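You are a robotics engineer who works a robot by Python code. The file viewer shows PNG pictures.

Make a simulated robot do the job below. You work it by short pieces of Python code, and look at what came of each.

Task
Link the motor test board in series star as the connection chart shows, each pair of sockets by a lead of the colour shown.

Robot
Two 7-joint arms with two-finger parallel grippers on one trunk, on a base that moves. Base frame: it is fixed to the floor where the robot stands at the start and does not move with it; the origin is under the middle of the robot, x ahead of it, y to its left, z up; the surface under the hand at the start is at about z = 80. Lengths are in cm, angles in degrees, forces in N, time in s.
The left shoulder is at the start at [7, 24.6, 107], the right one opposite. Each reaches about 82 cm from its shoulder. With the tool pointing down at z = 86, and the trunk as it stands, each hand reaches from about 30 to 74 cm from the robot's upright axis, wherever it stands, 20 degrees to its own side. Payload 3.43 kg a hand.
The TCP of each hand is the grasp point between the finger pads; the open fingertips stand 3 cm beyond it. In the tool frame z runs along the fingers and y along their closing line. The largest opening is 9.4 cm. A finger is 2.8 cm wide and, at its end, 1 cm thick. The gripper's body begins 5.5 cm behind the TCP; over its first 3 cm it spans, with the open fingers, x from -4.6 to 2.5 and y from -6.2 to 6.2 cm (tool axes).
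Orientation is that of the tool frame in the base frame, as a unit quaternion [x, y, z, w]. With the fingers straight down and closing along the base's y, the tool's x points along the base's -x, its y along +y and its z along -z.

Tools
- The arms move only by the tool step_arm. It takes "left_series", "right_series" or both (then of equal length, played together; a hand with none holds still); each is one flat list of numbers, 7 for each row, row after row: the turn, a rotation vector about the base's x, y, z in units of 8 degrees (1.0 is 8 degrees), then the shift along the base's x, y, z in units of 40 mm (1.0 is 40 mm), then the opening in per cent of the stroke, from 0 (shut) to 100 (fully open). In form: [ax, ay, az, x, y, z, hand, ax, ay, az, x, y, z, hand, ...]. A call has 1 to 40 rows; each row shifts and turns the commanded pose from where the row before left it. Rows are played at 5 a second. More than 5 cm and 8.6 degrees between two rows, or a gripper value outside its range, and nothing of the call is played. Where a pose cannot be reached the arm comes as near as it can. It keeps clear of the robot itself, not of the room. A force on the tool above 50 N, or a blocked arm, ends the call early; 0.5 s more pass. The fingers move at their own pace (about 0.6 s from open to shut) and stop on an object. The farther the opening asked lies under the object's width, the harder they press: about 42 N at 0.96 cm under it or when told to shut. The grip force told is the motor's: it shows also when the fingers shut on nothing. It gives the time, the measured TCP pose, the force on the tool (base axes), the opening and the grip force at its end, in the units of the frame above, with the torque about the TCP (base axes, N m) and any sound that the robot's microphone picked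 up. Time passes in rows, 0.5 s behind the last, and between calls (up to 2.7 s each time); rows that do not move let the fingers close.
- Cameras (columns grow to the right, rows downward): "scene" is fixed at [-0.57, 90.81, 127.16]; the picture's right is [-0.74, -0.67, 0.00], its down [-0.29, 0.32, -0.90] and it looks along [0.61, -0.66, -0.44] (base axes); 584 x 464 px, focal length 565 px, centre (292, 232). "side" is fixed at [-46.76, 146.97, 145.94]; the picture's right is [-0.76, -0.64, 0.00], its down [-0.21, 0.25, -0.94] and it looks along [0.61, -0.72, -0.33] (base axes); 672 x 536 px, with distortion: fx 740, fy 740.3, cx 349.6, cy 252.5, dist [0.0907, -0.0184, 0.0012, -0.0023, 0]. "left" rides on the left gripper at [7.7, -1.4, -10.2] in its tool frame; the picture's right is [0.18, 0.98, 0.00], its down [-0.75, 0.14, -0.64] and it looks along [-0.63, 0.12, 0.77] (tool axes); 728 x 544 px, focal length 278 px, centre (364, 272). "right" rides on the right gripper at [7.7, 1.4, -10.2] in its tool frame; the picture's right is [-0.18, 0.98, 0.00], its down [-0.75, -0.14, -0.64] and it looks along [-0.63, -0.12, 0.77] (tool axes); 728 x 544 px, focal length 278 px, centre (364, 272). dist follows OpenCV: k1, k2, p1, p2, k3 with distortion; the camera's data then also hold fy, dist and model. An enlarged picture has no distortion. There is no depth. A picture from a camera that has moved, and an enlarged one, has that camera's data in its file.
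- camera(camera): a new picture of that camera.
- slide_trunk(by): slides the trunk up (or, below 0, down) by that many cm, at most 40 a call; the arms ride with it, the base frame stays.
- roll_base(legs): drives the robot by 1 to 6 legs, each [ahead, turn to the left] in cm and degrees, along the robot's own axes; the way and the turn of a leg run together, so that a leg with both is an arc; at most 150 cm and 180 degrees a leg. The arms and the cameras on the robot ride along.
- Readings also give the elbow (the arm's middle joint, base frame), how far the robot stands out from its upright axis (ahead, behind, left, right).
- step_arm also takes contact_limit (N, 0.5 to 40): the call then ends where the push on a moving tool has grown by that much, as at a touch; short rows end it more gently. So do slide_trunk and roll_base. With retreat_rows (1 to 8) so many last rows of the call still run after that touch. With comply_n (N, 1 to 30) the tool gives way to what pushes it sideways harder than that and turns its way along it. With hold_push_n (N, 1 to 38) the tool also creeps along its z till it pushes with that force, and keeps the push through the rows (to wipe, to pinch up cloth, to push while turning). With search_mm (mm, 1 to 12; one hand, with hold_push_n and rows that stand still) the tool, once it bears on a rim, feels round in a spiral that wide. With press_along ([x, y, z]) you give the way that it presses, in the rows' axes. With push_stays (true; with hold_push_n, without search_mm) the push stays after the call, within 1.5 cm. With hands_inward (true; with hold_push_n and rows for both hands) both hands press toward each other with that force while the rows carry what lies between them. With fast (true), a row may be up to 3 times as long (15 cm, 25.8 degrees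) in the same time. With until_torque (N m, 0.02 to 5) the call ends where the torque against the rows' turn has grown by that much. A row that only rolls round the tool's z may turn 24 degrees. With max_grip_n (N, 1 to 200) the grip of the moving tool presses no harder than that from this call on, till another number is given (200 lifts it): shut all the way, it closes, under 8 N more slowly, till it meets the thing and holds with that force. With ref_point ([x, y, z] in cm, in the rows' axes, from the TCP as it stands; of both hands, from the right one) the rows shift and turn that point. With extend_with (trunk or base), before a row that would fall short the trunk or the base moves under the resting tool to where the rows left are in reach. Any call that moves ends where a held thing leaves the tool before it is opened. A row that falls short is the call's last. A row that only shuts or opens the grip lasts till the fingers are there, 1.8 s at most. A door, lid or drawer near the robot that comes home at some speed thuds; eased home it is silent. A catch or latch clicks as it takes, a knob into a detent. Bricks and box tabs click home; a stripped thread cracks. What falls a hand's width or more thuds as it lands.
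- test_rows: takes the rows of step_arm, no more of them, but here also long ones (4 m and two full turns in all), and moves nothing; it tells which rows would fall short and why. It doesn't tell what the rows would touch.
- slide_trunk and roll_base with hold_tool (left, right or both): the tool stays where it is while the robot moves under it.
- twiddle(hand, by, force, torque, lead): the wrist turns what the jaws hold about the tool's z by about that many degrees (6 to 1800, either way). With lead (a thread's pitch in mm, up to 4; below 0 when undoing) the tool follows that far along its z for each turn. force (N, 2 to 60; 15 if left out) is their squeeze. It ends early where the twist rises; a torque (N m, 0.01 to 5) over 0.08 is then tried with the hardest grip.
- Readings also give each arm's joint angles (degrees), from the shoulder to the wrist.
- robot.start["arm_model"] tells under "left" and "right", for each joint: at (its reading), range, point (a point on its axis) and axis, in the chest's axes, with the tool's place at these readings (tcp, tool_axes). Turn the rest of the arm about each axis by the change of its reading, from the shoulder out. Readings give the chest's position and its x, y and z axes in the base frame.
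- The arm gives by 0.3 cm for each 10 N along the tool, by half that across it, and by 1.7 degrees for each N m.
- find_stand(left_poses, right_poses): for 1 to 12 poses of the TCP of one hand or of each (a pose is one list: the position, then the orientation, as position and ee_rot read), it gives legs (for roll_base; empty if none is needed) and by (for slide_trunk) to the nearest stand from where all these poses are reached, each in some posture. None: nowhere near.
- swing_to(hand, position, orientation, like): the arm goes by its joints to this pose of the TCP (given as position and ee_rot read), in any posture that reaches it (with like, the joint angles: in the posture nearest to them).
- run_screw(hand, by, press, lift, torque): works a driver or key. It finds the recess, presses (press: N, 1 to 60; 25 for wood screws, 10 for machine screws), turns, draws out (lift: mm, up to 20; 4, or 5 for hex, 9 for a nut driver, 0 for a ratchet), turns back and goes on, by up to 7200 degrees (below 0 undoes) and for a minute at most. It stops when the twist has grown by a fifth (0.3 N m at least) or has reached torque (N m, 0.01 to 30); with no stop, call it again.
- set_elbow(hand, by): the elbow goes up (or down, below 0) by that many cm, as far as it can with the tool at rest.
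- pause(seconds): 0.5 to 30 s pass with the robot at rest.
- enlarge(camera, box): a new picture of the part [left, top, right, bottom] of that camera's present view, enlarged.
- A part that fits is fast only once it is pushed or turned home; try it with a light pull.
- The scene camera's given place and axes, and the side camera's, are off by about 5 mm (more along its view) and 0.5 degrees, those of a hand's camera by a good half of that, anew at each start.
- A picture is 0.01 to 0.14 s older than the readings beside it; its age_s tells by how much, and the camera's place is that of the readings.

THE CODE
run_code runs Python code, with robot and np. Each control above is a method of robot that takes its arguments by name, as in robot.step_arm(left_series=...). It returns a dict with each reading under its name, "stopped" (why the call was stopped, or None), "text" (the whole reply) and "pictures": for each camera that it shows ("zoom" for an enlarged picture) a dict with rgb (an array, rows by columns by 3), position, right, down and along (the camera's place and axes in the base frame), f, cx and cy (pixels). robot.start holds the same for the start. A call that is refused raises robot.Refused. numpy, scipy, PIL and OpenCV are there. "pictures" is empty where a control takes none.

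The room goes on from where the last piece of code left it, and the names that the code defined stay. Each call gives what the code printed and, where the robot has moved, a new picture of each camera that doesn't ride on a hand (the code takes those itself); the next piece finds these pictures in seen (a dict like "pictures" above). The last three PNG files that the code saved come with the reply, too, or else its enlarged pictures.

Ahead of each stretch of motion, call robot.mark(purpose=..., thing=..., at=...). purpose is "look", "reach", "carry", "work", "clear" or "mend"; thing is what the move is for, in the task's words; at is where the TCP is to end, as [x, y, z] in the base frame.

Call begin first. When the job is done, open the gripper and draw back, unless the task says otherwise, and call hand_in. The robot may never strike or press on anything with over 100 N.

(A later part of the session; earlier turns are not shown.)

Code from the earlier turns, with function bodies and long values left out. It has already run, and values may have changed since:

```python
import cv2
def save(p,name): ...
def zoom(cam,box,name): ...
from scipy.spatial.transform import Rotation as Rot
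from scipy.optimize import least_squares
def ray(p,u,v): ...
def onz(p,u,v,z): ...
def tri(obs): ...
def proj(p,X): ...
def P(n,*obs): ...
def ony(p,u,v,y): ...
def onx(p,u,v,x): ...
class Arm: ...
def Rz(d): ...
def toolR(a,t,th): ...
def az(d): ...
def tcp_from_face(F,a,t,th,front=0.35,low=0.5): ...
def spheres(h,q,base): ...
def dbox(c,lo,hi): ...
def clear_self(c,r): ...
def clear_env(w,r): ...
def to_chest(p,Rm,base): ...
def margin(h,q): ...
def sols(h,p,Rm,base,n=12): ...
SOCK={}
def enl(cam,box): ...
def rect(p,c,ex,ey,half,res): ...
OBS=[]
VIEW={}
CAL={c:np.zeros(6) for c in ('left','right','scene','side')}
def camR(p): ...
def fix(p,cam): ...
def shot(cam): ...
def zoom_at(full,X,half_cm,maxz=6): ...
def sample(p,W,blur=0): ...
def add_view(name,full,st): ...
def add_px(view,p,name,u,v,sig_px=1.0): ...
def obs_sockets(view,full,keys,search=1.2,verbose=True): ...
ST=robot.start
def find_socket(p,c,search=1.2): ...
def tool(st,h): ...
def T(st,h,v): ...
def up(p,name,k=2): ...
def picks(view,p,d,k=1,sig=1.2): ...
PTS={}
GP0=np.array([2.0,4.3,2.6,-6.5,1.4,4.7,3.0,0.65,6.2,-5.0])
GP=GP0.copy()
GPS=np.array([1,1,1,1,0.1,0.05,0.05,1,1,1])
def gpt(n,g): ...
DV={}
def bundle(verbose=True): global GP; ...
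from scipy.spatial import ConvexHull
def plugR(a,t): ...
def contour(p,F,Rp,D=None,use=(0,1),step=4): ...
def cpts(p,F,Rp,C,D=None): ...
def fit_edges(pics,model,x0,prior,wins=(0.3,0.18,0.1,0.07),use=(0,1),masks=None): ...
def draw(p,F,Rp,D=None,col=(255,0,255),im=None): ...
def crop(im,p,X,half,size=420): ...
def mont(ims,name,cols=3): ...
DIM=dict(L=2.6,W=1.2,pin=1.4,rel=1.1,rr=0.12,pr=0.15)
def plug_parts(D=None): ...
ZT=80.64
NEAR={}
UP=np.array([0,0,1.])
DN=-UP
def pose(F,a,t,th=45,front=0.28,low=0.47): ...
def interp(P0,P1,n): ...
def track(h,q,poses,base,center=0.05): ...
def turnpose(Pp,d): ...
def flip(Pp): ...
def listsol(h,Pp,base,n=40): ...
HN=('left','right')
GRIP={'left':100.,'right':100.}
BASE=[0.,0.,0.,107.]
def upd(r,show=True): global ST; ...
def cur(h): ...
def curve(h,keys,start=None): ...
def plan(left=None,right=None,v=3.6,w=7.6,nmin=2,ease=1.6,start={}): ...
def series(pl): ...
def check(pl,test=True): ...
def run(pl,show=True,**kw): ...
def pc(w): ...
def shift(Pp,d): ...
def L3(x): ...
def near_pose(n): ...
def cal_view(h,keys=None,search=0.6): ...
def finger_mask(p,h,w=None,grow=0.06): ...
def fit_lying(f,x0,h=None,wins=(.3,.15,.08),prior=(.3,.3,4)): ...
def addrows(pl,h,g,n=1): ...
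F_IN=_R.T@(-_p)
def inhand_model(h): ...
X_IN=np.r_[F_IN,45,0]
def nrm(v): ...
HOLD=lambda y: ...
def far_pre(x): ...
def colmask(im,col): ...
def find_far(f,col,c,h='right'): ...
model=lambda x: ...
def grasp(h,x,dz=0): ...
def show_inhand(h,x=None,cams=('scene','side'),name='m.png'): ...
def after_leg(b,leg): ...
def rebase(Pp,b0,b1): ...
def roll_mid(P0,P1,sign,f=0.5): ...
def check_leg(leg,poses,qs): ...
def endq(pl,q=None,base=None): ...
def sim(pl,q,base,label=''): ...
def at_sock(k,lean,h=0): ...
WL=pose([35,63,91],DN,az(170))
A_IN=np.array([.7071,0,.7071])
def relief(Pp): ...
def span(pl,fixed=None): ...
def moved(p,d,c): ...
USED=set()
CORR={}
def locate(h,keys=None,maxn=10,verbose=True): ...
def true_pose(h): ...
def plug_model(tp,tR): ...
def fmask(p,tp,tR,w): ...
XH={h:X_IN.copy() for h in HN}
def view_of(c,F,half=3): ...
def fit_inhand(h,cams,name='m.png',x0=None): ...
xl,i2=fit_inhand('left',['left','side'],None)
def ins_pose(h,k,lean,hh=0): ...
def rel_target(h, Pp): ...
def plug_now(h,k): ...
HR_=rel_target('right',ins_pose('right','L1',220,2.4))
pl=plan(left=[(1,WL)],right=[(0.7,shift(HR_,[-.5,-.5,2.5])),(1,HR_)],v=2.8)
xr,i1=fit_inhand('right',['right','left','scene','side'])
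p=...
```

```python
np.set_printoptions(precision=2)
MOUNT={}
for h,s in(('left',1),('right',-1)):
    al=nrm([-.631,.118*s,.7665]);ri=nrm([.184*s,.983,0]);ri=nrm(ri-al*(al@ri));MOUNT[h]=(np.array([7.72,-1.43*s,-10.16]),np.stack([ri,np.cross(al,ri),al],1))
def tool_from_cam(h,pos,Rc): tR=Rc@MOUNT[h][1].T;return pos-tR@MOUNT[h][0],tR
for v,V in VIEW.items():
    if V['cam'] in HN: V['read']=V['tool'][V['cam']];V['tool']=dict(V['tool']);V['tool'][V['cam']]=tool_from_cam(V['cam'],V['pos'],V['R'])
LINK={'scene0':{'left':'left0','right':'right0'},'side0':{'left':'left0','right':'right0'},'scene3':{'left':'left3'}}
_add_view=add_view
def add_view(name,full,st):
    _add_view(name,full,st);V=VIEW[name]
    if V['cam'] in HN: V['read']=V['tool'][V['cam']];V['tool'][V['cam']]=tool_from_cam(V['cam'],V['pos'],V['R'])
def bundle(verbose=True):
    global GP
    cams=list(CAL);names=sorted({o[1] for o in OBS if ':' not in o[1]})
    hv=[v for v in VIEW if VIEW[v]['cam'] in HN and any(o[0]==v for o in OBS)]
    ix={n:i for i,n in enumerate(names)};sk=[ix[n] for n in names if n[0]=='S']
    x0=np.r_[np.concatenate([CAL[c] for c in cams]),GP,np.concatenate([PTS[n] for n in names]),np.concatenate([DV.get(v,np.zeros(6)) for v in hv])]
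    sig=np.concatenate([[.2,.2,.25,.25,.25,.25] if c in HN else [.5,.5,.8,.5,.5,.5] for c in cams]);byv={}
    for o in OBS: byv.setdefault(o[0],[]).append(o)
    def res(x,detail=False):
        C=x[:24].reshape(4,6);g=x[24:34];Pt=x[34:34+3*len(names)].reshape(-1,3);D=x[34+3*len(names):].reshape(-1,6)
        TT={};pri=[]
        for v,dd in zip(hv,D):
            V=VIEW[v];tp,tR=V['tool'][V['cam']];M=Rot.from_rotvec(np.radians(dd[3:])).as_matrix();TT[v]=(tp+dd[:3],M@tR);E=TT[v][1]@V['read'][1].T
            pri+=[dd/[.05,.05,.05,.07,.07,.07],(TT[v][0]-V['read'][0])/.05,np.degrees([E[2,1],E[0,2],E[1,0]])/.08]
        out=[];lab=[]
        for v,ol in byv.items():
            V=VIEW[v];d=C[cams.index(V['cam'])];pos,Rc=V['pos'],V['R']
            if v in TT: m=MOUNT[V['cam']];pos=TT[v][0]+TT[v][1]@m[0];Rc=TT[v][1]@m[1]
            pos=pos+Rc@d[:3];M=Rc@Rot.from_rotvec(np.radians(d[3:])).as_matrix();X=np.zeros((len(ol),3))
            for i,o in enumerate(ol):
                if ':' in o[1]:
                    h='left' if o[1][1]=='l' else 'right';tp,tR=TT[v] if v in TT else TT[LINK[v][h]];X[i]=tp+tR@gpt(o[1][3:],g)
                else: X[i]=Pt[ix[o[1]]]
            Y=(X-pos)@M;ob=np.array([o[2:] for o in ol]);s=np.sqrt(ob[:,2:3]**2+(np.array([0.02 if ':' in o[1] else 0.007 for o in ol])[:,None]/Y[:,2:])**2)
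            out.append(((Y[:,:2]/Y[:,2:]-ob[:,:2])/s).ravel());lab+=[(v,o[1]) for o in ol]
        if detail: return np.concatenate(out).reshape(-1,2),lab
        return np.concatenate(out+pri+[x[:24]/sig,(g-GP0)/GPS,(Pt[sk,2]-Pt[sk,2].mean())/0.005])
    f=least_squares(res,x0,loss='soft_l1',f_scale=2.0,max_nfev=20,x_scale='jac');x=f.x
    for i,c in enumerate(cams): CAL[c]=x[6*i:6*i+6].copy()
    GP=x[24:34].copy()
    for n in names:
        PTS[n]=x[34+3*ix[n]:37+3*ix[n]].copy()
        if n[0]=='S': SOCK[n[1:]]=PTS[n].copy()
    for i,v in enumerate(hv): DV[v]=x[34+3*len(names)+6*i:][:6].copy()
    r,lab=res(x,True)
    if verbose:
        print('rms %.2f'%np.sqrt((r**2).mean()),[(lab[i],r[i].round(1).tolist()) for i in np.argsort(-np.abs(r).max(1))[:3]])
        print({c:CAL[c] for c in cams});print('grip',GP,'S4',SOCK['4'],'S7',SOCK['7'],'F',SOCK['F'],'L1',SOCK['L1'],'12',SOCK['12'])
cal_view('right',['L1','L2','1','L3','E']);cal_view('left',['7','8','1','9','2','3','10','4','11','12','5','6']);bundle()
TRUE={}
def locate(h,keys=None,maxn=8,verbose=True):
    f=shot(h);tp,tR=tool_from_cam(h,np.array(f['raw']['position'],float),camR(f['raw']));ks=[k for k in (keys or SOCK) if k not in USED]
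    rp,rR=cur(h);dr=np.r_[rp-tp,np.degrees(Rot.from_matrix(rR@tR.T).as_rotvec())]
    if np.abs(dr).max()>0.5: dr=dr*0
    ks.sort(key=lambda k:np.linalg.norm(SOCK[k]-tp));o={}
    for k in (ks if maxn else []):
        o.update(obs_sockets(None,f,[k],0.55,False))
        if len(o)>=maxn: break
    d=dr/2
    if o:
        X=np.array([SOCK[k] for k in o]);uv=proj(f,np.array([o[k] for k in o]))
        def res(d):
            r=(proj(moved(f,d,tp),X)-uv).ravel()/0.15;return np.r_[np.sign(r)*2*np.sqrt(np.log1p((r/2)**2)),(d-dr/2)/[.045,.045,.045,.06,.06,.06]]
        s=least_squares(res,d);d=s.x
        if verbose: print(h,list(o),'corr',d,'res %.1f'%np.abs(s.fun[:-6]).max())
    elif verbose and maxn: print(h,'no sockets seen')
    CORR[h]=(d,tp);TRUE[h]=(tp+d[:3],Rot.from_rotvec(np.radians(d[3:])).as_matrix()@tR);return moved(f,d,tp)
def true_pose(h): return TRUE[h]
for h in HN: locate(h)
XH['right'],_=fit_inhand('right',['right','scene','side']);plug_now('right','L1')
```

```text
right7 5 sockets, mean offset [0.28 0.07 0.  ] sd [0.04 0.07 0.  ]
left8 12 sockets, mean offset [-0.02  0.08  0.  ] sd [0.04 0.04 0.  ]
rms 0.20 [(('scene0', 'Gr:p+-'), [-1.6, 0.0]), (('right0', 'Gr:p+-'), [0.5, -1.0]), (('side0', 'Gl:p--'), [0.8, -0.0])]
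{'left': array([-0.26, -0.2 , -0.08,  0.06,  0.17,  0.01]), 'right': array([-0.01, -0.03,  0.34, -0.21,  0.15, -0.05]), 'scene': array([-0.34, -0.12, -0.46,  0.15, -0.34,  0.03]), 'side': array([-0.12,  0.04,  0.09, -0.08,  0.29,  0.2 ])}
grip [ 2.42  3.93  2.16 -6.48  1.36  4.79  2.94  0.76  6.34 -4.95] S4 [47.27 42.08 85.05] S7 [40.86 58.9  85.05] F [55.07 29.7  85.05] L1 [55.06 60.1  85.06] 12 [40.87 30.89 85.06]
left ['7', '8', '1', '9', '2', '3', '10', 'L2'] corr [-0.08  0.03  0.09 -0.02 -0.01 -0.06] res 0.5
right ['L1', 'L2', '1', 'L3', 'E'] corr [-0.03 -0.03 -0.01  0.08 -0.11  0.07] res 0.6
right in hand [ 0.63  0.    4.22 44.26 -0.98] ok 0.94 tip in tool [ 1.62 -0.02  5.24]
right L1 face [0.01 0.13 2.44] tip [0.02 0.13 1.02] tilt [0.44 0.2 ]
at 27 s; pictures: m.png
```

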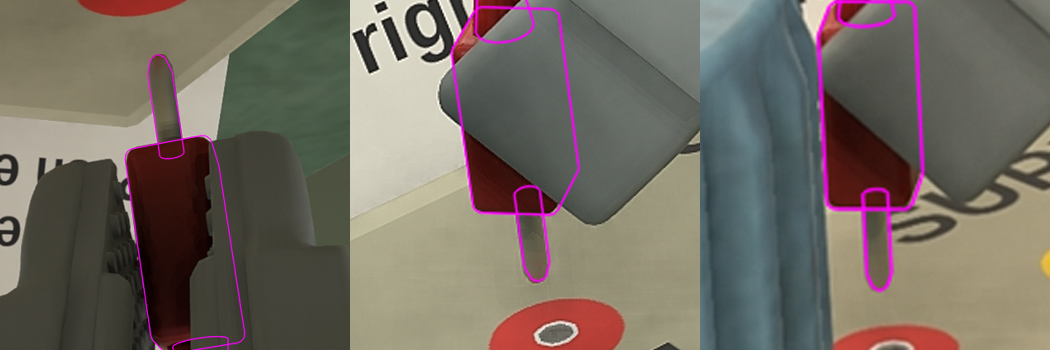

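```python
def rows_to(P0,P1,n,g=0):
    rv=np.degrees(Rot.from_matrix(P1[1]@P0[1].T).as_rotvec())/8/n;return [list(rv)+list((P1[0]-P0[0])/4/n)+[g]]*n
def flat(rows): return [round(float(x),5) for r_ in rows for x in r_]
def dzrows(dzs,g=0,lat=(0,0)): return [[0,0,0,lat[0]*d/4,lat[1]*d/4,d/4,g] for d in dzs]
robot.mark(purpose='work',thing='red plug into socket L1',at=L3(ins_pose('right','L1',220)[0]))
rows=rows_to(true_pose('right'),ins_pose('right','L1',220,1.85),2)+dzrows([-.2,-.15,-.15,-.2,-.2,-.2])
r=upd(robot.step_arm(right_series=flat(rows),contact_limit=12))
locate('right');plug_now('right','L1');save(view_of('right',SOCK['L1']+[0,0,1],3),'f.png');save(view_of('scene',SOCK['L1']+[0,0,1],3),'f2.png')
```

```text
t 29.4 stopped: None base [  9.42   5.55  49.82 106.98]
  l [32.31, 63.42, 94.33] F [-0.3, 0.1, -0.4] T [0.02, 0.05, 0.03] w 1.05 g 42.0 q [130, 50, 39, 97, -20, -40, -42]
  r [53.18, 58.45, 89.43] F [1.3, 1.9, 5.0] T [0.13, -0.14, 0.03] w 1.06 g 42.4 q [112, -5, 48, 65, -83, -60, 107]
   ["right joints allow a turn about the tool's z of: [70.0, -270.0]"]
right ['L1', 'L2', '1', 'L3', 'E'] corr [ 0.   -0.06  0.07 -0.04 -0.07 -0.05] res 0.4
right L1 face [-0.   -0.04  0.99] tip [ 0.01 -0.03 -0.43] tilt [0.39 0.18]
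at 29 s; pictures: scene, side, f.png, f2.png
```

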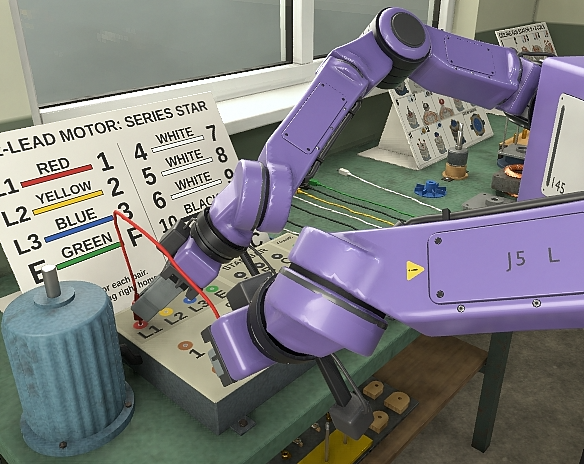

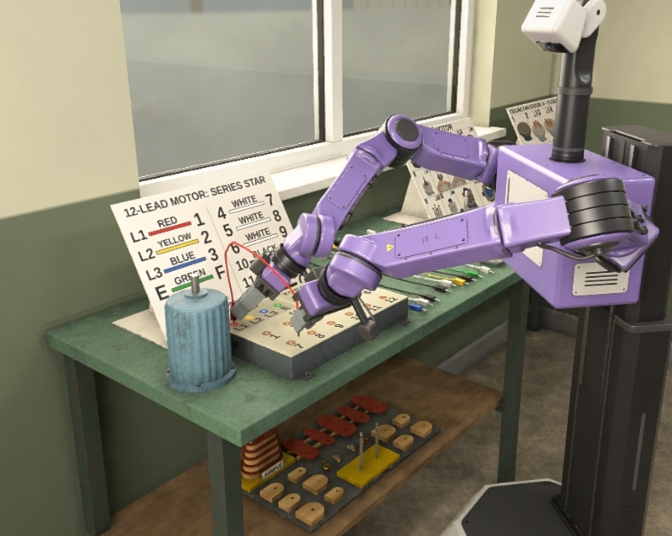

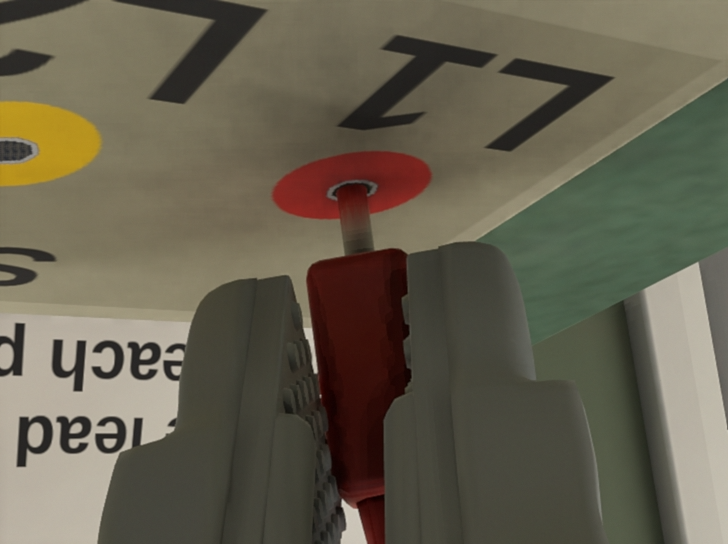

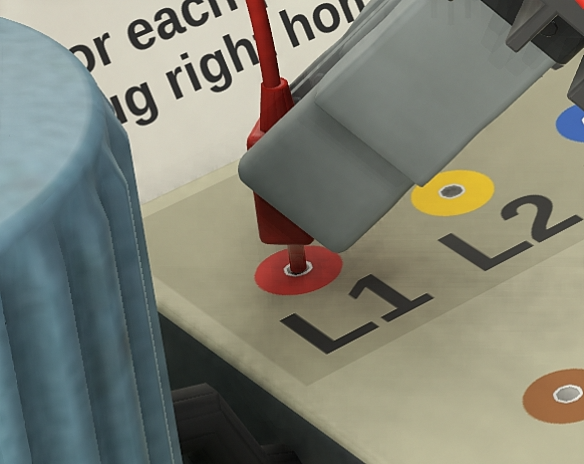

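```python
rows=dzrows([-.25,-.25,-.25,-.2,-.15,-.15,0,0],lat=(-.04,-.04))
r=upd(robot.step_arm(right_series=flat(rows),contact_limit=18))
locate('right');plug_now('right','L1');save(view_of('right',SOCK['L1']+[0,0,1],3),'f.png');save(view_of('scene',SOCK['L1']+[0,0,1],3),'f2.png')
x,_=fit_inhand('right',['right','scene','side'])
```

```text
t 31.2 stopped: None base [  9.3    5.46  49.82 107.11]
  l [32.3, 63.37, 94.24] F [0.2, 0.6, -0.2] T [0.0, 0.03, 0.04] w 1.05 g 42.0 q [130, 50, 39, 97, -20, -40, -42]
  r [53.32, 58.28, 88.43] F [-1.2, 2.2, 10.1] T [0.22, -0.2, 0.05] w 1.06 g 42.4 q [111, -5, 47, 65, -84, -59, 108]
   ["right joints allow a turn about the tool's z of: [70.0, -280.0]", 'heard: snap']
right ['L2', '1', 'L3', 'E'] corr [-0.01 -0.07  0.    0.01  0.1   0.  ] res 0.4
right L1 face [-0.01 -0.03  0.05] tip [ 0.   -0.02 -1.37] tilt [0.45 0.41]
right in hand [ 0.62  0.    4.22 44.03 -0.92] ok 0.87 tip in tool [ 1.61 -0.02  5.24]
at 31 s; pictures: scene, side, f.png, f2.png, m.png
```

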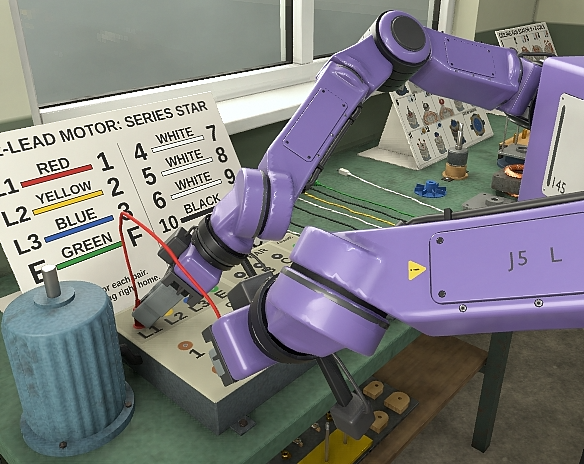

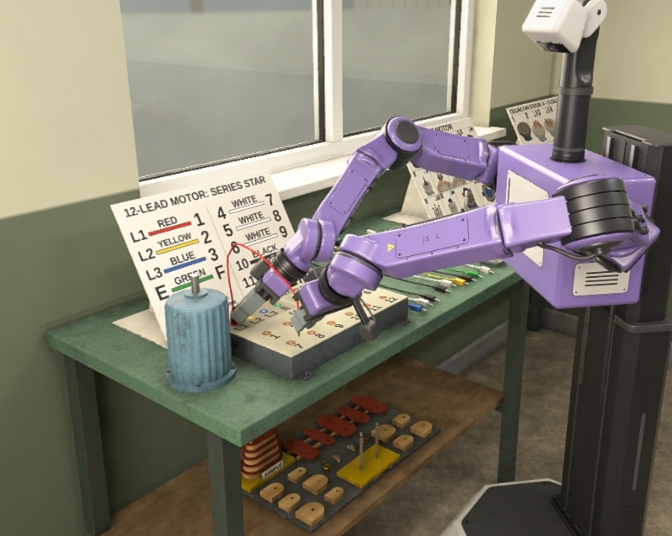

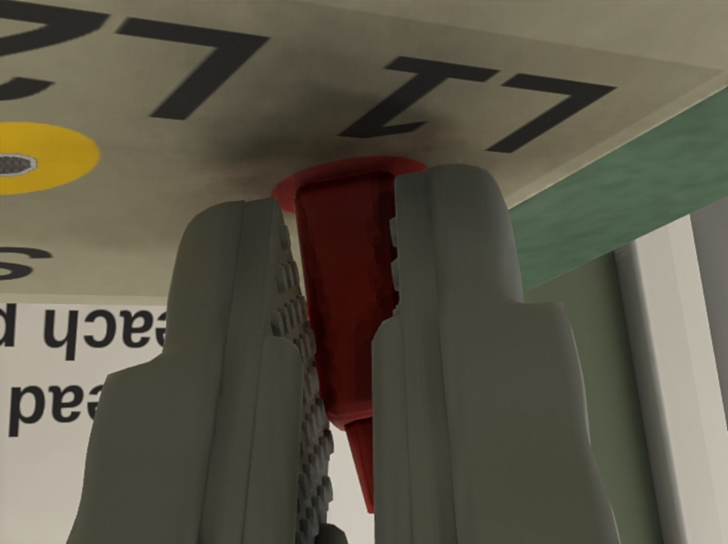

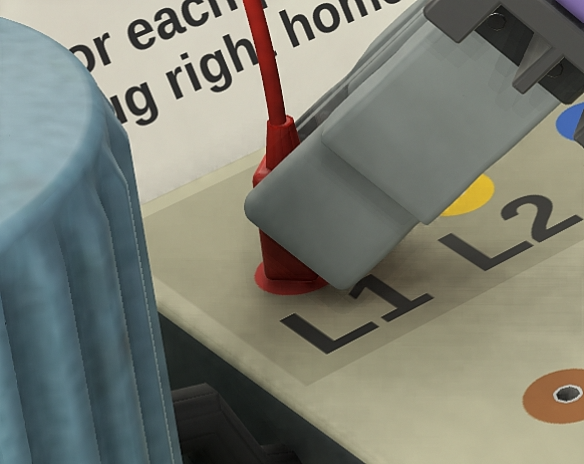

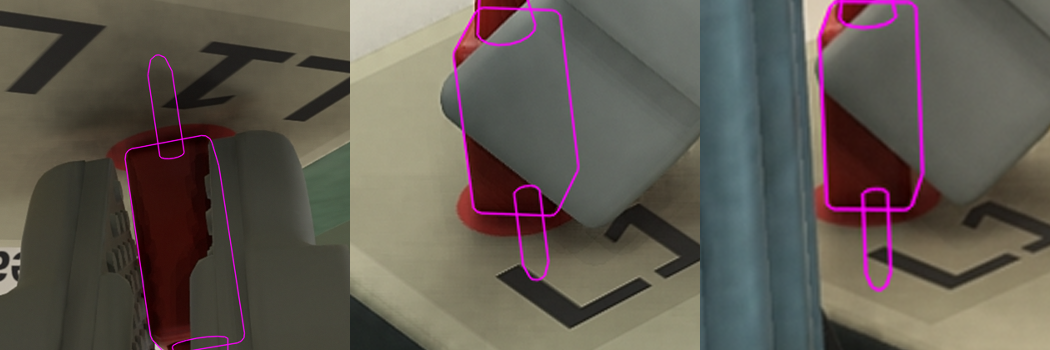

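```python
r=upd(robot.step_arm(right_series=flat(dzrows([.2,.15,0,0,0]))))
fz=r['right_contact_force'][2];locate('right',verbose=False);plug_now('right','L1')
if fz>-2:
    k=0.35/(10.1-fz);d=min((fz+2.5)*k,0.35);print('cm/N',k,d)
    r=upd(robot.step_arm(right_series=flat(dzrows([d/2,d/2,0,0,0]))));locate('right',verbose=False);plug_now('right','L1')
```

```text
t 32.3 stopped: None base [  9.35   5.48  49.81 107.11]
  l [32.35, 63.39, 94.24] F [0.5, -0.8, -0.7] T [0.01, 0.0, -0.02] w 1.05 g 42.2 q [130, 50, 39, 97, -20, -40, -42]
  r [53.33, 58.3, 88.45] F [0.2, 0.1, 6.3] T [0.09, -0.14, 0.05] w 1.06 g 42.0 q [111, -5, 47, 65, -84, -59, 107]
   ["right joints allow a turn about the tool's z of: [70.0, -270.0]"]
right L1 face [ 0.   -0.03  0.06] tip [ 0.01 -0.02 -1.36] tilt [0.4  0.15]
cm/N 0.09210526315789473 0.35
t 33.4 stopped: None base [  9.48   5.53  49.83 107.  ]
  l [32.42, 63.39, 94.39] F [0.0, -0.2, -0.3] T [-0.02, 0.01, -0.03] w 1.05 g 42.5 q [130, 50, 39, 97, -20, -40, -42]
  r [53.36, 58.32, 88.47] F [-0.9, 1.4, -1.3] T [0.06, 0.04, 0.06] w 1.06 g 42.1 q [111, -5, 47, 65, -83, -59, 106]
   ["right joints allow a turn about the tool's z of: [70.0, -270.0]"]
right L1 face [ 0.   -0.02  0.06] tip [ 0.   -0.03 -1.36] tilt [-0.02 -0.13]
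at 33 s; pictures: scene, side, 473_zoom.png, 474_zoom.png, 475_zoom.png
```

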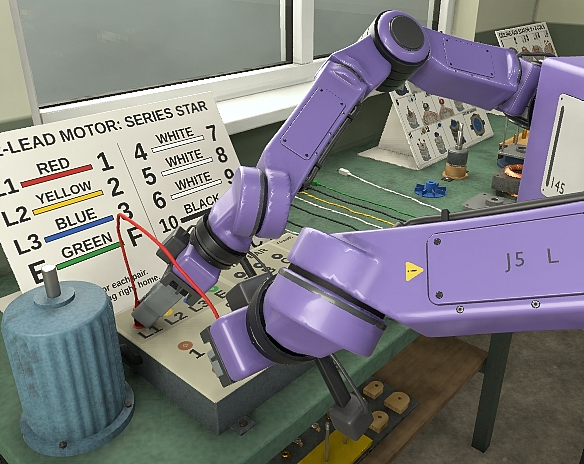

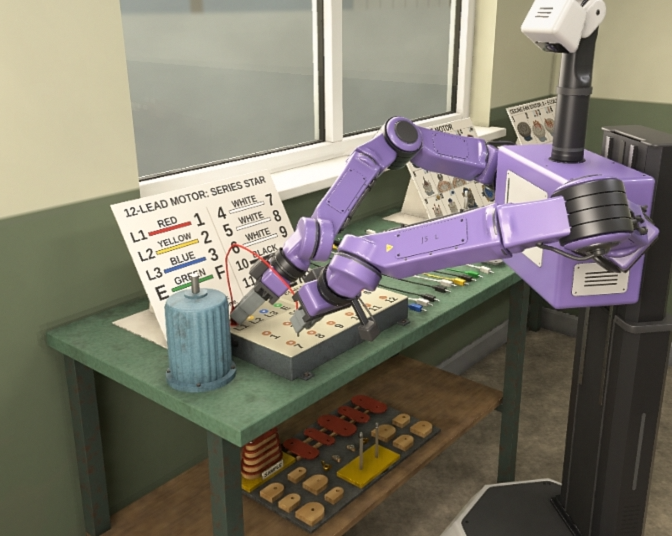

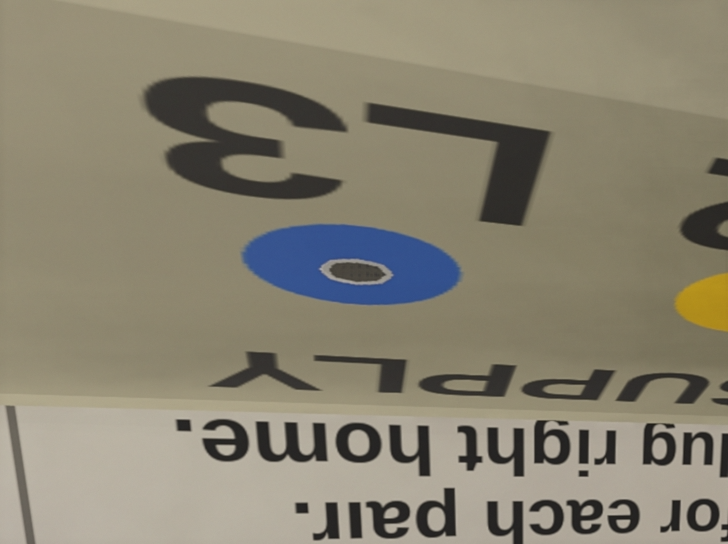

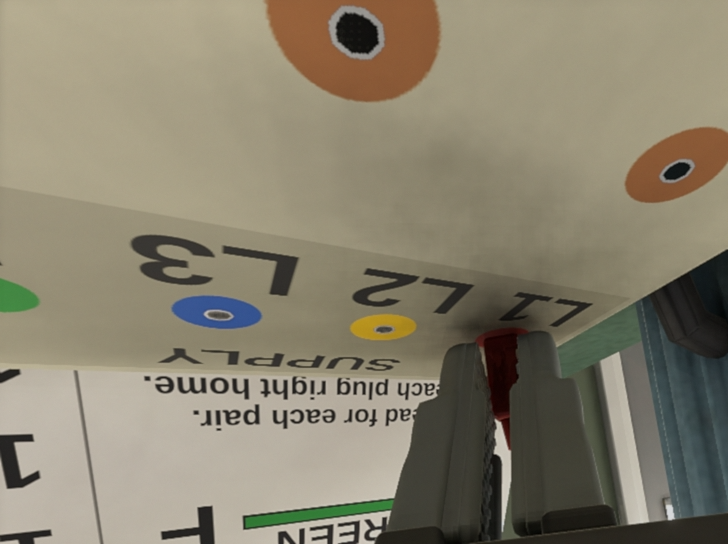

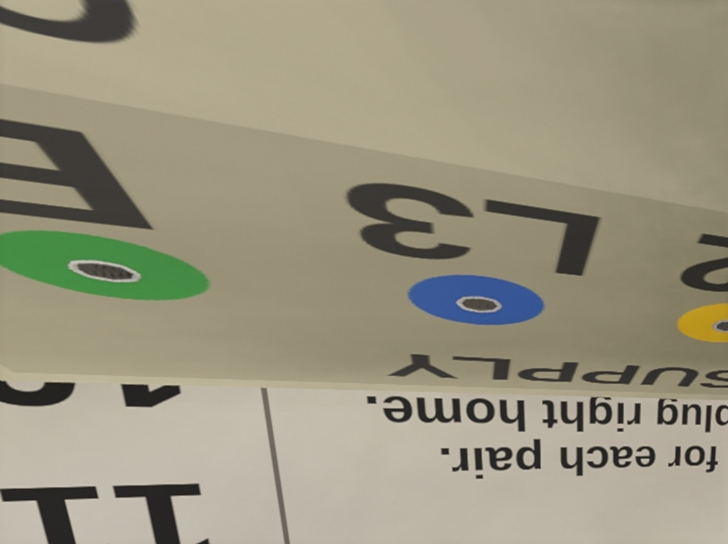

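```python
USED.add('L1')
def prepend(pl,h,g,n=1):
    for k in pl:
        gg=g if k==h else GRIP[k];pl[k]['rows']=np.vstack([[0,0,0,0,0,0,gg]]*n+[pl[k]['rows']]);pl[k]['poses']=[cur(k)]*n+pl[k]['poses']
    return pl
def back(Pp,d): return shift(Pp,-d*Pp[1][:,2])
locate('left');XH['left'],_=fit_inhand('left',['left','side'],None,x0=X_IN)
NLEG=[-11,-49];NB=after_leg(BASE,NLEG);print(NB)
WRn=pose([61,-17,97],az(-25),UP);wr=rebase(WRn,NB,BASE);c=cur('right');b1=back(c,7);print(wr[0])
HL_=ins_pose('left','1',180,2.4);lt=true_pose('left')
GRIP['right']=pc(2.3)
mid=(0.5*(b1[0]+wr[0])+[0,0,2],roll_mid(c,wr,-1,0.45))
pl=plan(right=[(0.2,b1),(0.6,mid),(1,wr,pc(1.9))],left=[(0.35,lt),(0.85,shift(HL_,[-1.5,0,2])),(1,HL_)],start={'left':lt},w=8.3);prepend(pl,'right',pc(2.3),2);check(pl)
print([round(float(np.linalg.norm(relief(p)-SOCK['L1']-[0,0,3.8]))) for p in pl['left']['poses']])
print([np.round(p[0]).tolist() for p in pl['right']['poses'][::3]])
```

```text
left ['7', '8', '1', '9', '2', '3', '10', 'L2'] corr [-0.08  0.02  0.08 -0.01  0.   -0.05] res 0.4
left in hand [ 0.47 -0.    4.27 45.08  0.58] ok 0.92 tip in tool [1.48 0.01 5.27]
[np.float64(-0.16246024054512986), np.float64(0.9664911774641576), 0.8268946660070071, 107.0]
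[60.07 38.52 99.64]
left n 26 ikerr 0.000 self 11.5 env 2.1 tip z 85.8 q [121.  27.  41.  90. -32. -20. -20.]
right n 26 ikerr 0.000 self 5.4 env 2.8 tip z 83.4 q [125.  36.  61. 109. -83. -94. -52.]
arm-arm 9.4 at row 3
every row is in reach
[21, 21, 21, 21, 21, 21, 21, 21, 21, 20, 19, 18, 18, 16, 15, 14, 13, 12, 11, 11, 10, 10, 9, 9, 8, 8]
[[53.0, 58.0, 88.0], [51.0, 57.0, 92.0], [51.0, 52.0, 96.0], [53.0, 50.0, 97.0], [54.0, 48.0, 98.0], [56.0, 45.0, 99.0], [57.0, 43.0, 99.0], [59.0, 41.0, 100.0], [60.0, 39.0, 100.0]]
at 33 s; pictures: scene, side, 485_zoom.png, 487_zoom.png, 489_zoom.png
```

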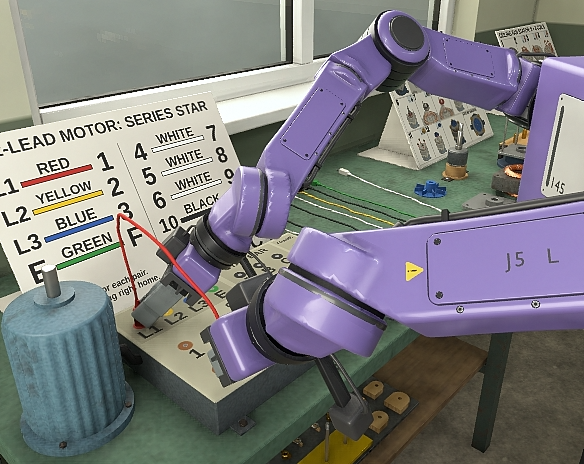

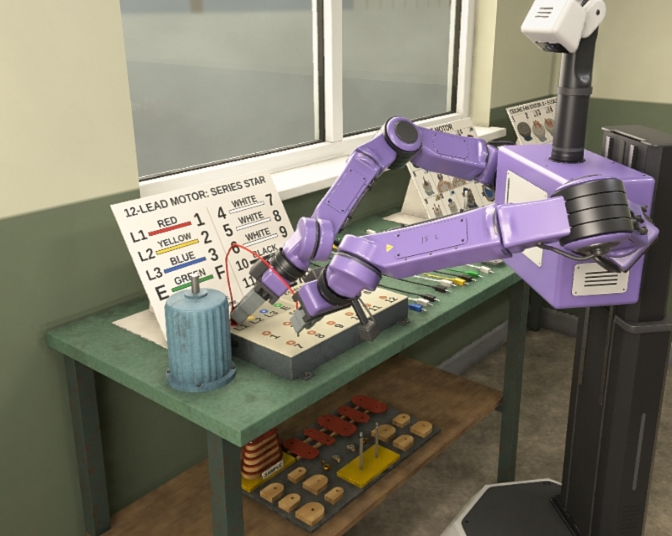

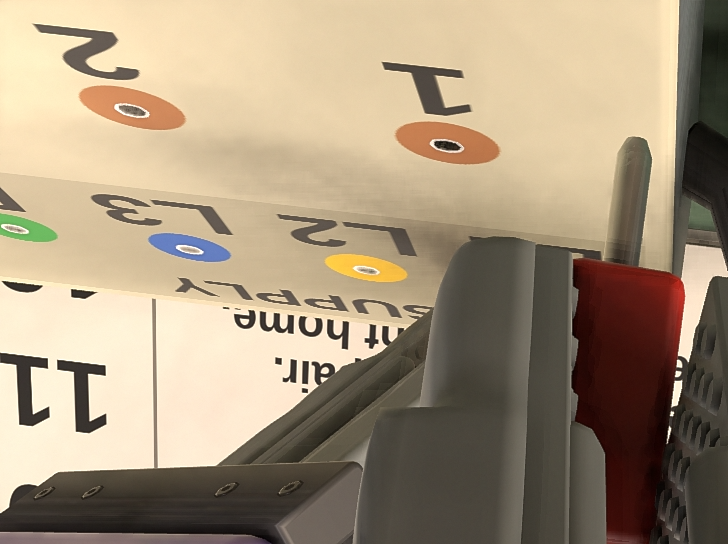

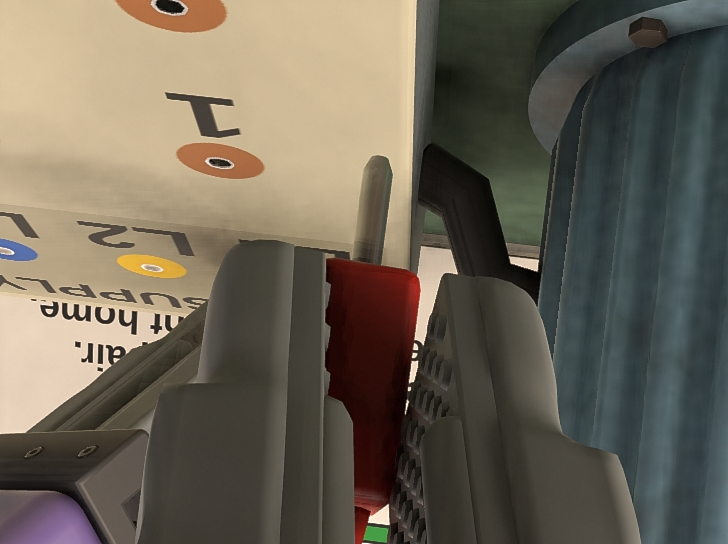

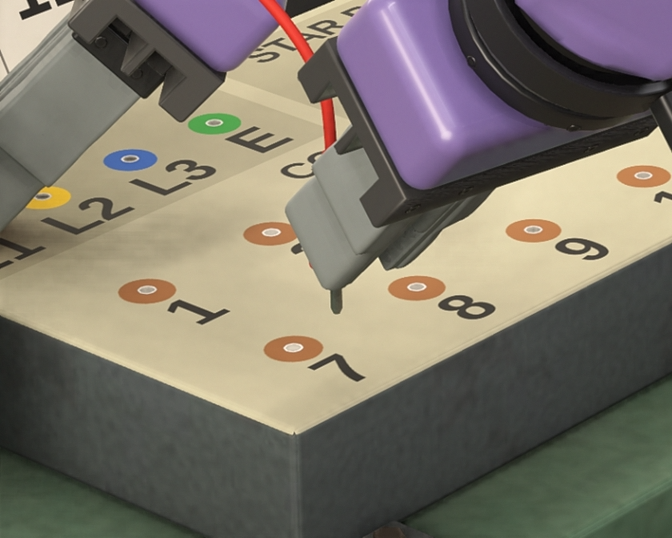

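```python
robot.mark(purpose='carry',thing='red lead to socket 1',at=L3(ins_pose('left','1',180)[0]))
r=run(pl)
for h in HN: locate(h)
XH['left'],i1=fit_inhand('left',['left','right','scene','side'],x0=XH['left']);plug_now('left','1')
z=fix(enl('scene',[0,150,330,412]),'scene');up(z,'g1.png')
```

```text
t 39.6 stopped: None base [  9.41   5.53  49.82 106.87]
  l [44.52, 58.94, 90.9] F [-1.1, 0.3, -0.9] T [0.01, -0.02, -0.01] w 1.05 g 42.4 q [124, 24, 37, 90, -21, -19, -28]
  r [59.92, 38.65, 99.76] F [-0.8, 0.7, 0.0] T [0.0, 0.0, -0.04] w 1.95 g 0.1 q [130, 33, 55, 108, -81, -89, -54]
   ["left joints allow a turn about the tool's z of: [180.0, -260.0]", "right joints allow a turn about the tool's z of: [230.0, -120.0]"]
left ['1', '7', '2', '8', 'L2', '3', 'L3', 'E'] corr [-0.02 -0.07  0.05 -0.05 -0.03  0.  ] res 0.2
right ['E', 'L3', 'L2', '1'] corr [-0.07  0.04  0.05  0.09  0.04 -0.02] res 1.0
left in hand [ 0.49  0.06  4.3  46.03  1.63] ok 0.75 tip in tool [1.52 0.1  5.29]
left 1 face [0.04 0.07 2.48] tip [0.01 0.11 1.06] tilt [-1.22  1.3 ]
at 40 s; pictures: scene, side, m.png, g1.png
```

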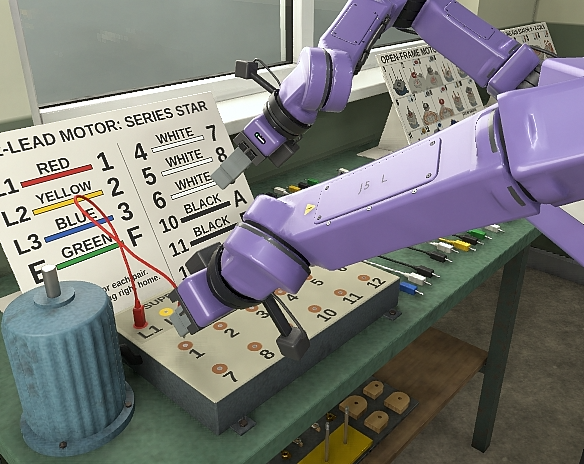

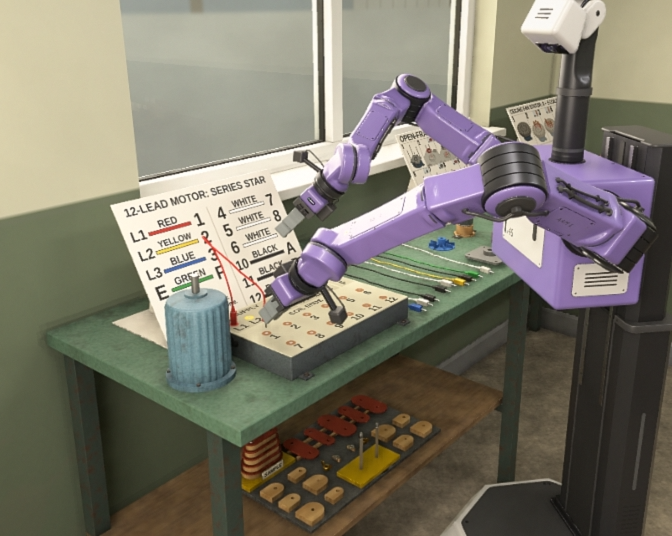

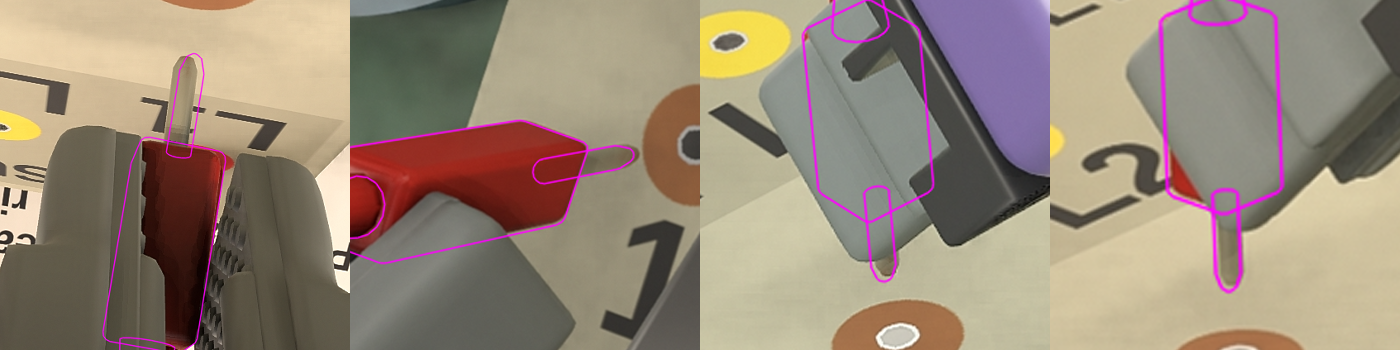

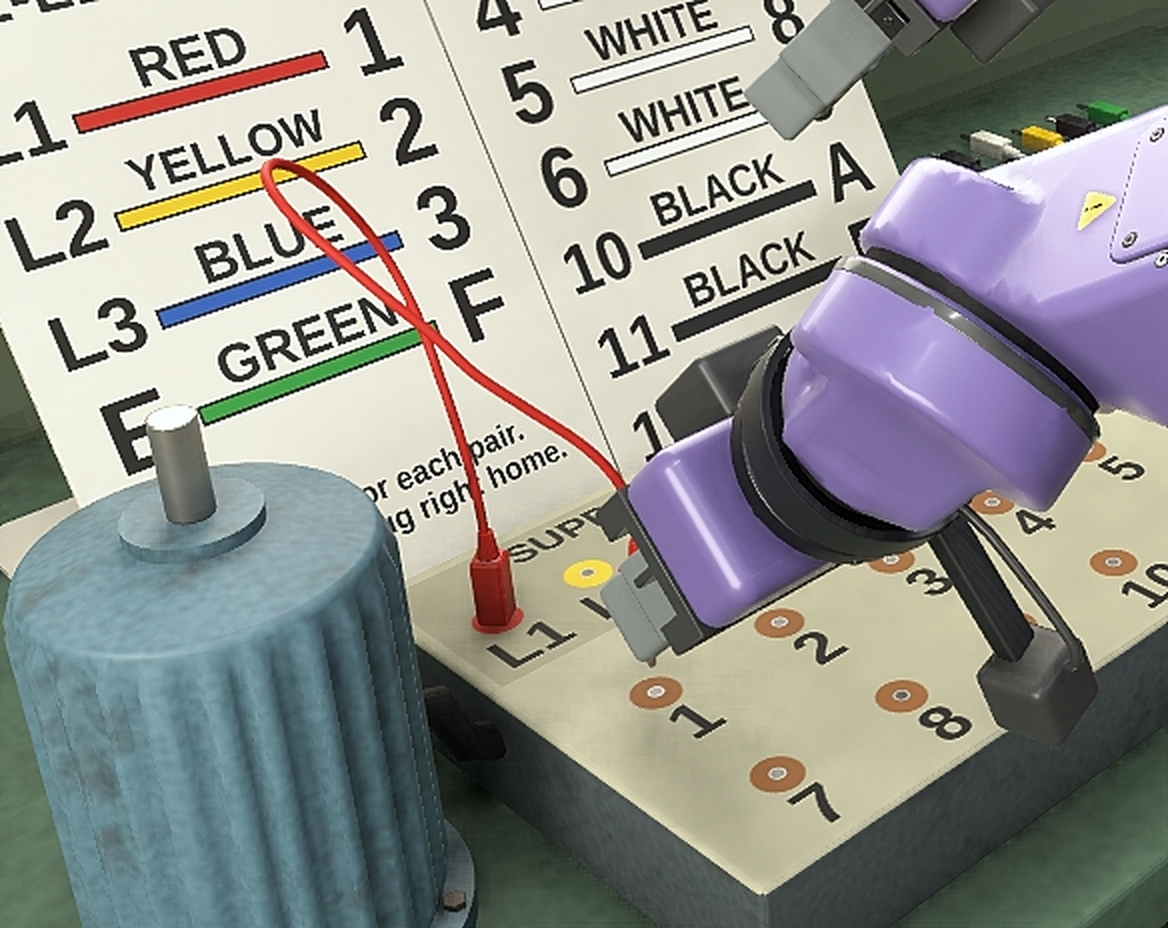

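```python
T_IN=np.array([.7071,0,-.7071])
def fit_own(h,x0):
    tp,tR=true_pose(h);m0=plug_model(tp,tR);mk=lambda y:np.r_[x0[:3]+y[0]*A_IN+[0,y[1],0],x0[3],x0[4]+y[2]]
    model=lambda y:m0(mk(y));F,Rp,_=model(np.zeros(3));p=view_of(h,F)
    y,ok=fit_edges([p],model,np.zeros(3),np.array([.08,.08,1.5]),wins=(.18,.1,.06),use=(0,1),masks=[fmask(p,tp,tR,ST[h+'_width'])])
    x=mk(y);F,Rp,_=m0(x);print(h,'own',x,'ok %.2f'%ok,'s %.2f t %.2f'%((x[:3]-F_IN)@A_IN,(x[:3]-F_IN)@T_IN));return x,crop(draw(p,*m0(x)),p,F+Rp[:,0]*.6,2.6,350)
def aim(h,k,others=(),x0=None):
    locate(h);ims=[];x=(XH[h] if x0 is None else x0).copy()
    for o in others:
        if o in HN: locate(o)
    if others: 
        x1,ims=fit_inhand(h,[h]+list(others),None,x0=x);x[:3]=x1[:3];x[3]=0.5*(x[3]+x1[3]);ims=ims[1:]
    XH[h],im=fit_own(h,x);mont([im]+ims,'m.png',4);return plug_now(h,k)
XH['left'][3:]=[45.3,0.6];aim('left','1')
def insert(h,k,lean,what):
    robot.mark(purpose='work',thing='%s plug into socket %s'%(what,k),at=L3(ins_pose(h,k,lean)[0]))
    lat=az(lean)[:2]*0.04
    rows=rows_to(true_pose(h),ins_pose(h,k,lean,1.8),2)+dzrows([-.2,-.2,-.2,-.25,-.3,-.3,-.3,-.25,-.2,-.1],lat=-lat)+dzrows([0,0])
    r=upd(robot.step_arm(**{h+'_series':flat(rows)},contact_limit=17))
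    locate(h,verbose=False);fc,_=plug_now(h,k);return r,fc
def pull(h,k,d=0.75):
    r=upd(robot.step_arm(**{h+'_series':flat(dzrows([d*.55,d*.45,0,0]))}));locate(h,verbose=False);fc,_=plug_now(h,k);return r,fc
```

```text
left ['1', '7', '2', '8', 'L2', '3', 'L3', 'E'] corr [-0.02 -0.07  0.05 -0.05 -0.03  0.  ] res 0.3
left own [ 0.49  0.    4.3  45.3   0.11] ok 0.69 s -0.00 t -0.05
left 1 face [0.04 0.01 2.49] tip [0.03 0.01 1.07] tilt [-0.49 -0.22]
at 40 s; pictures: m.png
```

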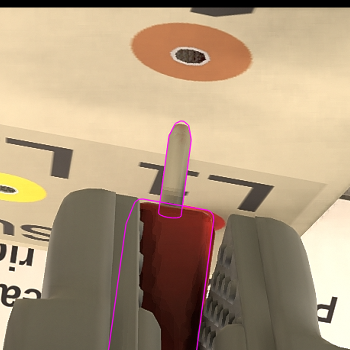

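```python
r,fc=insert('left','1',180,'red')
if r['stopped'] is None and fc[2]<0.15: r,fc=pull('left','1')
mont([view_of('left',SOCK['1']+[0,0,1],3)['rgb'],view_of('right',SOCK['1']+[0,0,1],3)['rgb']],'m.png')
```

```text
t 42.6 stopped: None base [  9.24   5.59  49.81 106.94]
  l [44.53, 58.82, 88.35] F [0.0, 0.0, 8.8] T [-0.02, -0.19, -0.02] w 1.05 g 42.5 q [121, 25, 37, 90, -23, -14, -31]
  r [59.89, 38.63, 99.96] F [-0.5, -0.3, 0.0] T [0.01, 0.01, 0.0] w 1.95 g 0.0 q [130, 33, 55, 108, -81, -89, -54]
   ["left joints allow a turn about the tool's z of: [180.0, -270.0]", 'heard: snap']
left 1 face [-0.04 -0.01  0.04] tip [-0.01 -0.01 -1.38] tilt [ 0.93 -0.14]
t 43.6 stopped: None base [  9.54   5.65  49.8  106.89]
  l [44.54, 58.9, 88.42] F [1.1, -2.1, -2.4] T [-0.08, 0.01, -0.05] w 1.05 g 41.5 q [121, 24, 37, 90, -22, -15, -30]
  r [59.98, 38.63, 99.87] F [-0.6, -0.3, -0.2] T [-0.01, -0.01, -0.02] w 1.95 g 0.0 q [130, 33, 55, 108, -81, -89, -54]
   ["left joints allow a turn about the tool's z of: [180.0, -270.0]"]
left 1 face [-0.03 -0.    0.04] tip [-0.03 -0.01 -1.38] tilt [-0.01 -0.26]
at 44 s; pictures: scene, side, m.png
```

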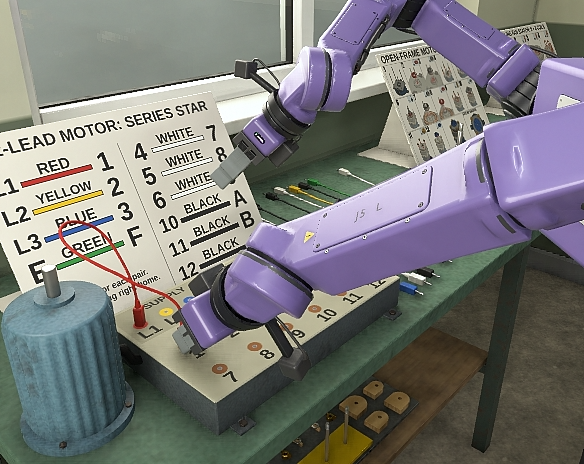

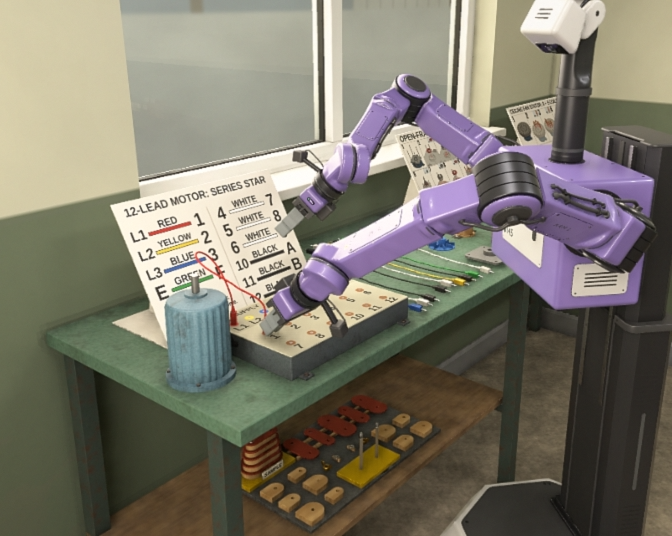

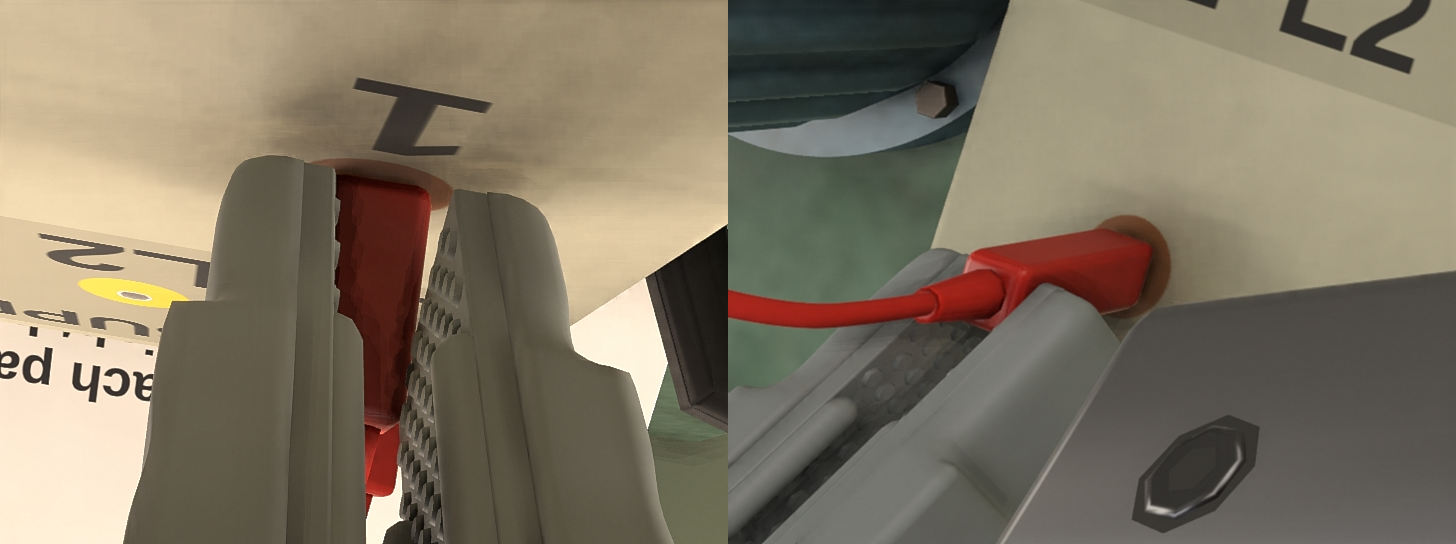

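```python
USED.add('1')
def left_ready(n): x=NEAR[n];return pose([x[0]+2,x[1]+9,96],nrm([-1,0,-.55]),UP)
def leave_left(n,leg,go=True,via=None):
    NB=after_leg(BASE,leg);wl=rebase(left_ready(n),NB,BASE);c=cur('left');g0=GRIP['left'];GRIP['left']=pc(2.3)
    keys=[(0.35,back(c,7))]+([(0.65,via)] if via else [])+[(1,wl,pc(1.9))]
    pl=plan(left=keys);prepend(pl,'left',pc(2.3),2);print('to',wl[0],NB);check(pl);check_leg(leg,None,endq(pl))
    if not go: GRIP['left']=g0
    return pl
pl=leave_left('y',NLEG)
robot.mark(purpose='clear',thing='red lead',at=L3(pl['left']['poses'][-1][0]));r=run(pl)
z=fix(enl('scene',[0,150,330,412]),'scene');up(z,'g1.png')
assert r['stopped'] is None
robot.mark(purpose='reach',thing='yellow lead',at=L3(near_pose('y')[0]));r=upd(robot.roll_base(legs=[NLEG]))
def look_near(names):
    f=locate('left',maxn=4);ims=[];out={}
    for n in names:
        F=np.r_[NEAR[n][:2],ZT];d,c=CORR['left'];z=moved(zoom_at(f,F+[1.2,0,0],3.2),d,c)
        model=lambda x:(np.r_[x[:2],ZT],plugR(az(x[2]),UP),DIM)
        tp,tR=true_pose('left');x,ok=fit_edges([z],model,NEAR[n],np.array([.3,.3,4]),wins=(.3,.15,.08),use=(0,),masks=[finger_mask(z,'left')])
        print(n,x,x-NEAR[n],'ok %.2f'%ok);out[n]=x;ims.append(crop(draw(z,*model(x)),z,F+[1.2,0,0],3.5,300))
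    mont(ims,'m.png',5);save(f,'f.png');return out
o=look_near(['b','w1','w2','y','k3'])
```

```text
to [28.2  43.95 99.89] [np.float64(-0.10438871106316405), np.float64(1.0905681654647408), 0.8026715072457549, 106.89]
left n 16 ikerr 0.000 self 7.5 env 2.2 tip z 83.4 q [155.   9.  30. 103.  13. -89.  58.]
arm-arm 11.7 at row 15
every row is in reach
env along leg [ 9.2  7.1  5.9  9.5 14.  14.7 16.1 15.5  9.3]
t 47.7 stopped: None base [  9.32   5.48  49.81 107.05]
  l [28.12, 43.89, 100.06] F [-0.2, 0.4, -0.3] T [-0.02, 0.0, 0.01] w 1.9 g 0.1 q [160, 0, 23, 103, 24, -87, 48]
  r [59.98, 38.62, 99.82] F [0.1, -0.7, 0.8] T [0.01, -0.02, 0.0] w 1.95 g 0.0 q [130, 33, 55, 108, -81, -89, -54]
   ["left joints allow a turn about the tool's z of: [320.0, -70.0]"]
t 50.7 stopped: None base [ -0.26   0.92   0.84 106.95]
  l [40.94, 11.98, 100.21] F [-0.1, 0.1, -0.1] T [0.02, 0.01, -0.02] w 1.9 g 0.1 q [160, 0, 23, 103, 24, -88, 48]
  r [57.81, -15.51, 99.92] F [0.2, 0.4, 0.4] T [0.02, -0.01, 0.01] w 1.95 g 0.1 q [130, 32, 55, 108, -81, -89, -54]
left ['12', '6', '11', '5'] corr [ 0.01 -0.01  0.08 -0.02 -0.03 -0.05] res 0.4
b [ 36.69  22.52 182.4 ] [0.01 0.05 0.07] ok 0.91
w1 [ 37.19  19.1  180.2 ] [0.   0.05 0.03] ok 0.97
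w2 [ 39.38   6.01 180.02] [-0.01  0.05  0.02] ok 0.99
y [ 37.51   3.22 180.11] [-0.07  0.09  0.8 ] ok 0.96
k3 [ 37.51   0.03 179.99] [-0.07  0.12  0.18] ok 0.83
at 51 s; pictures: scene, side, g1.png, m.png, f.png
```

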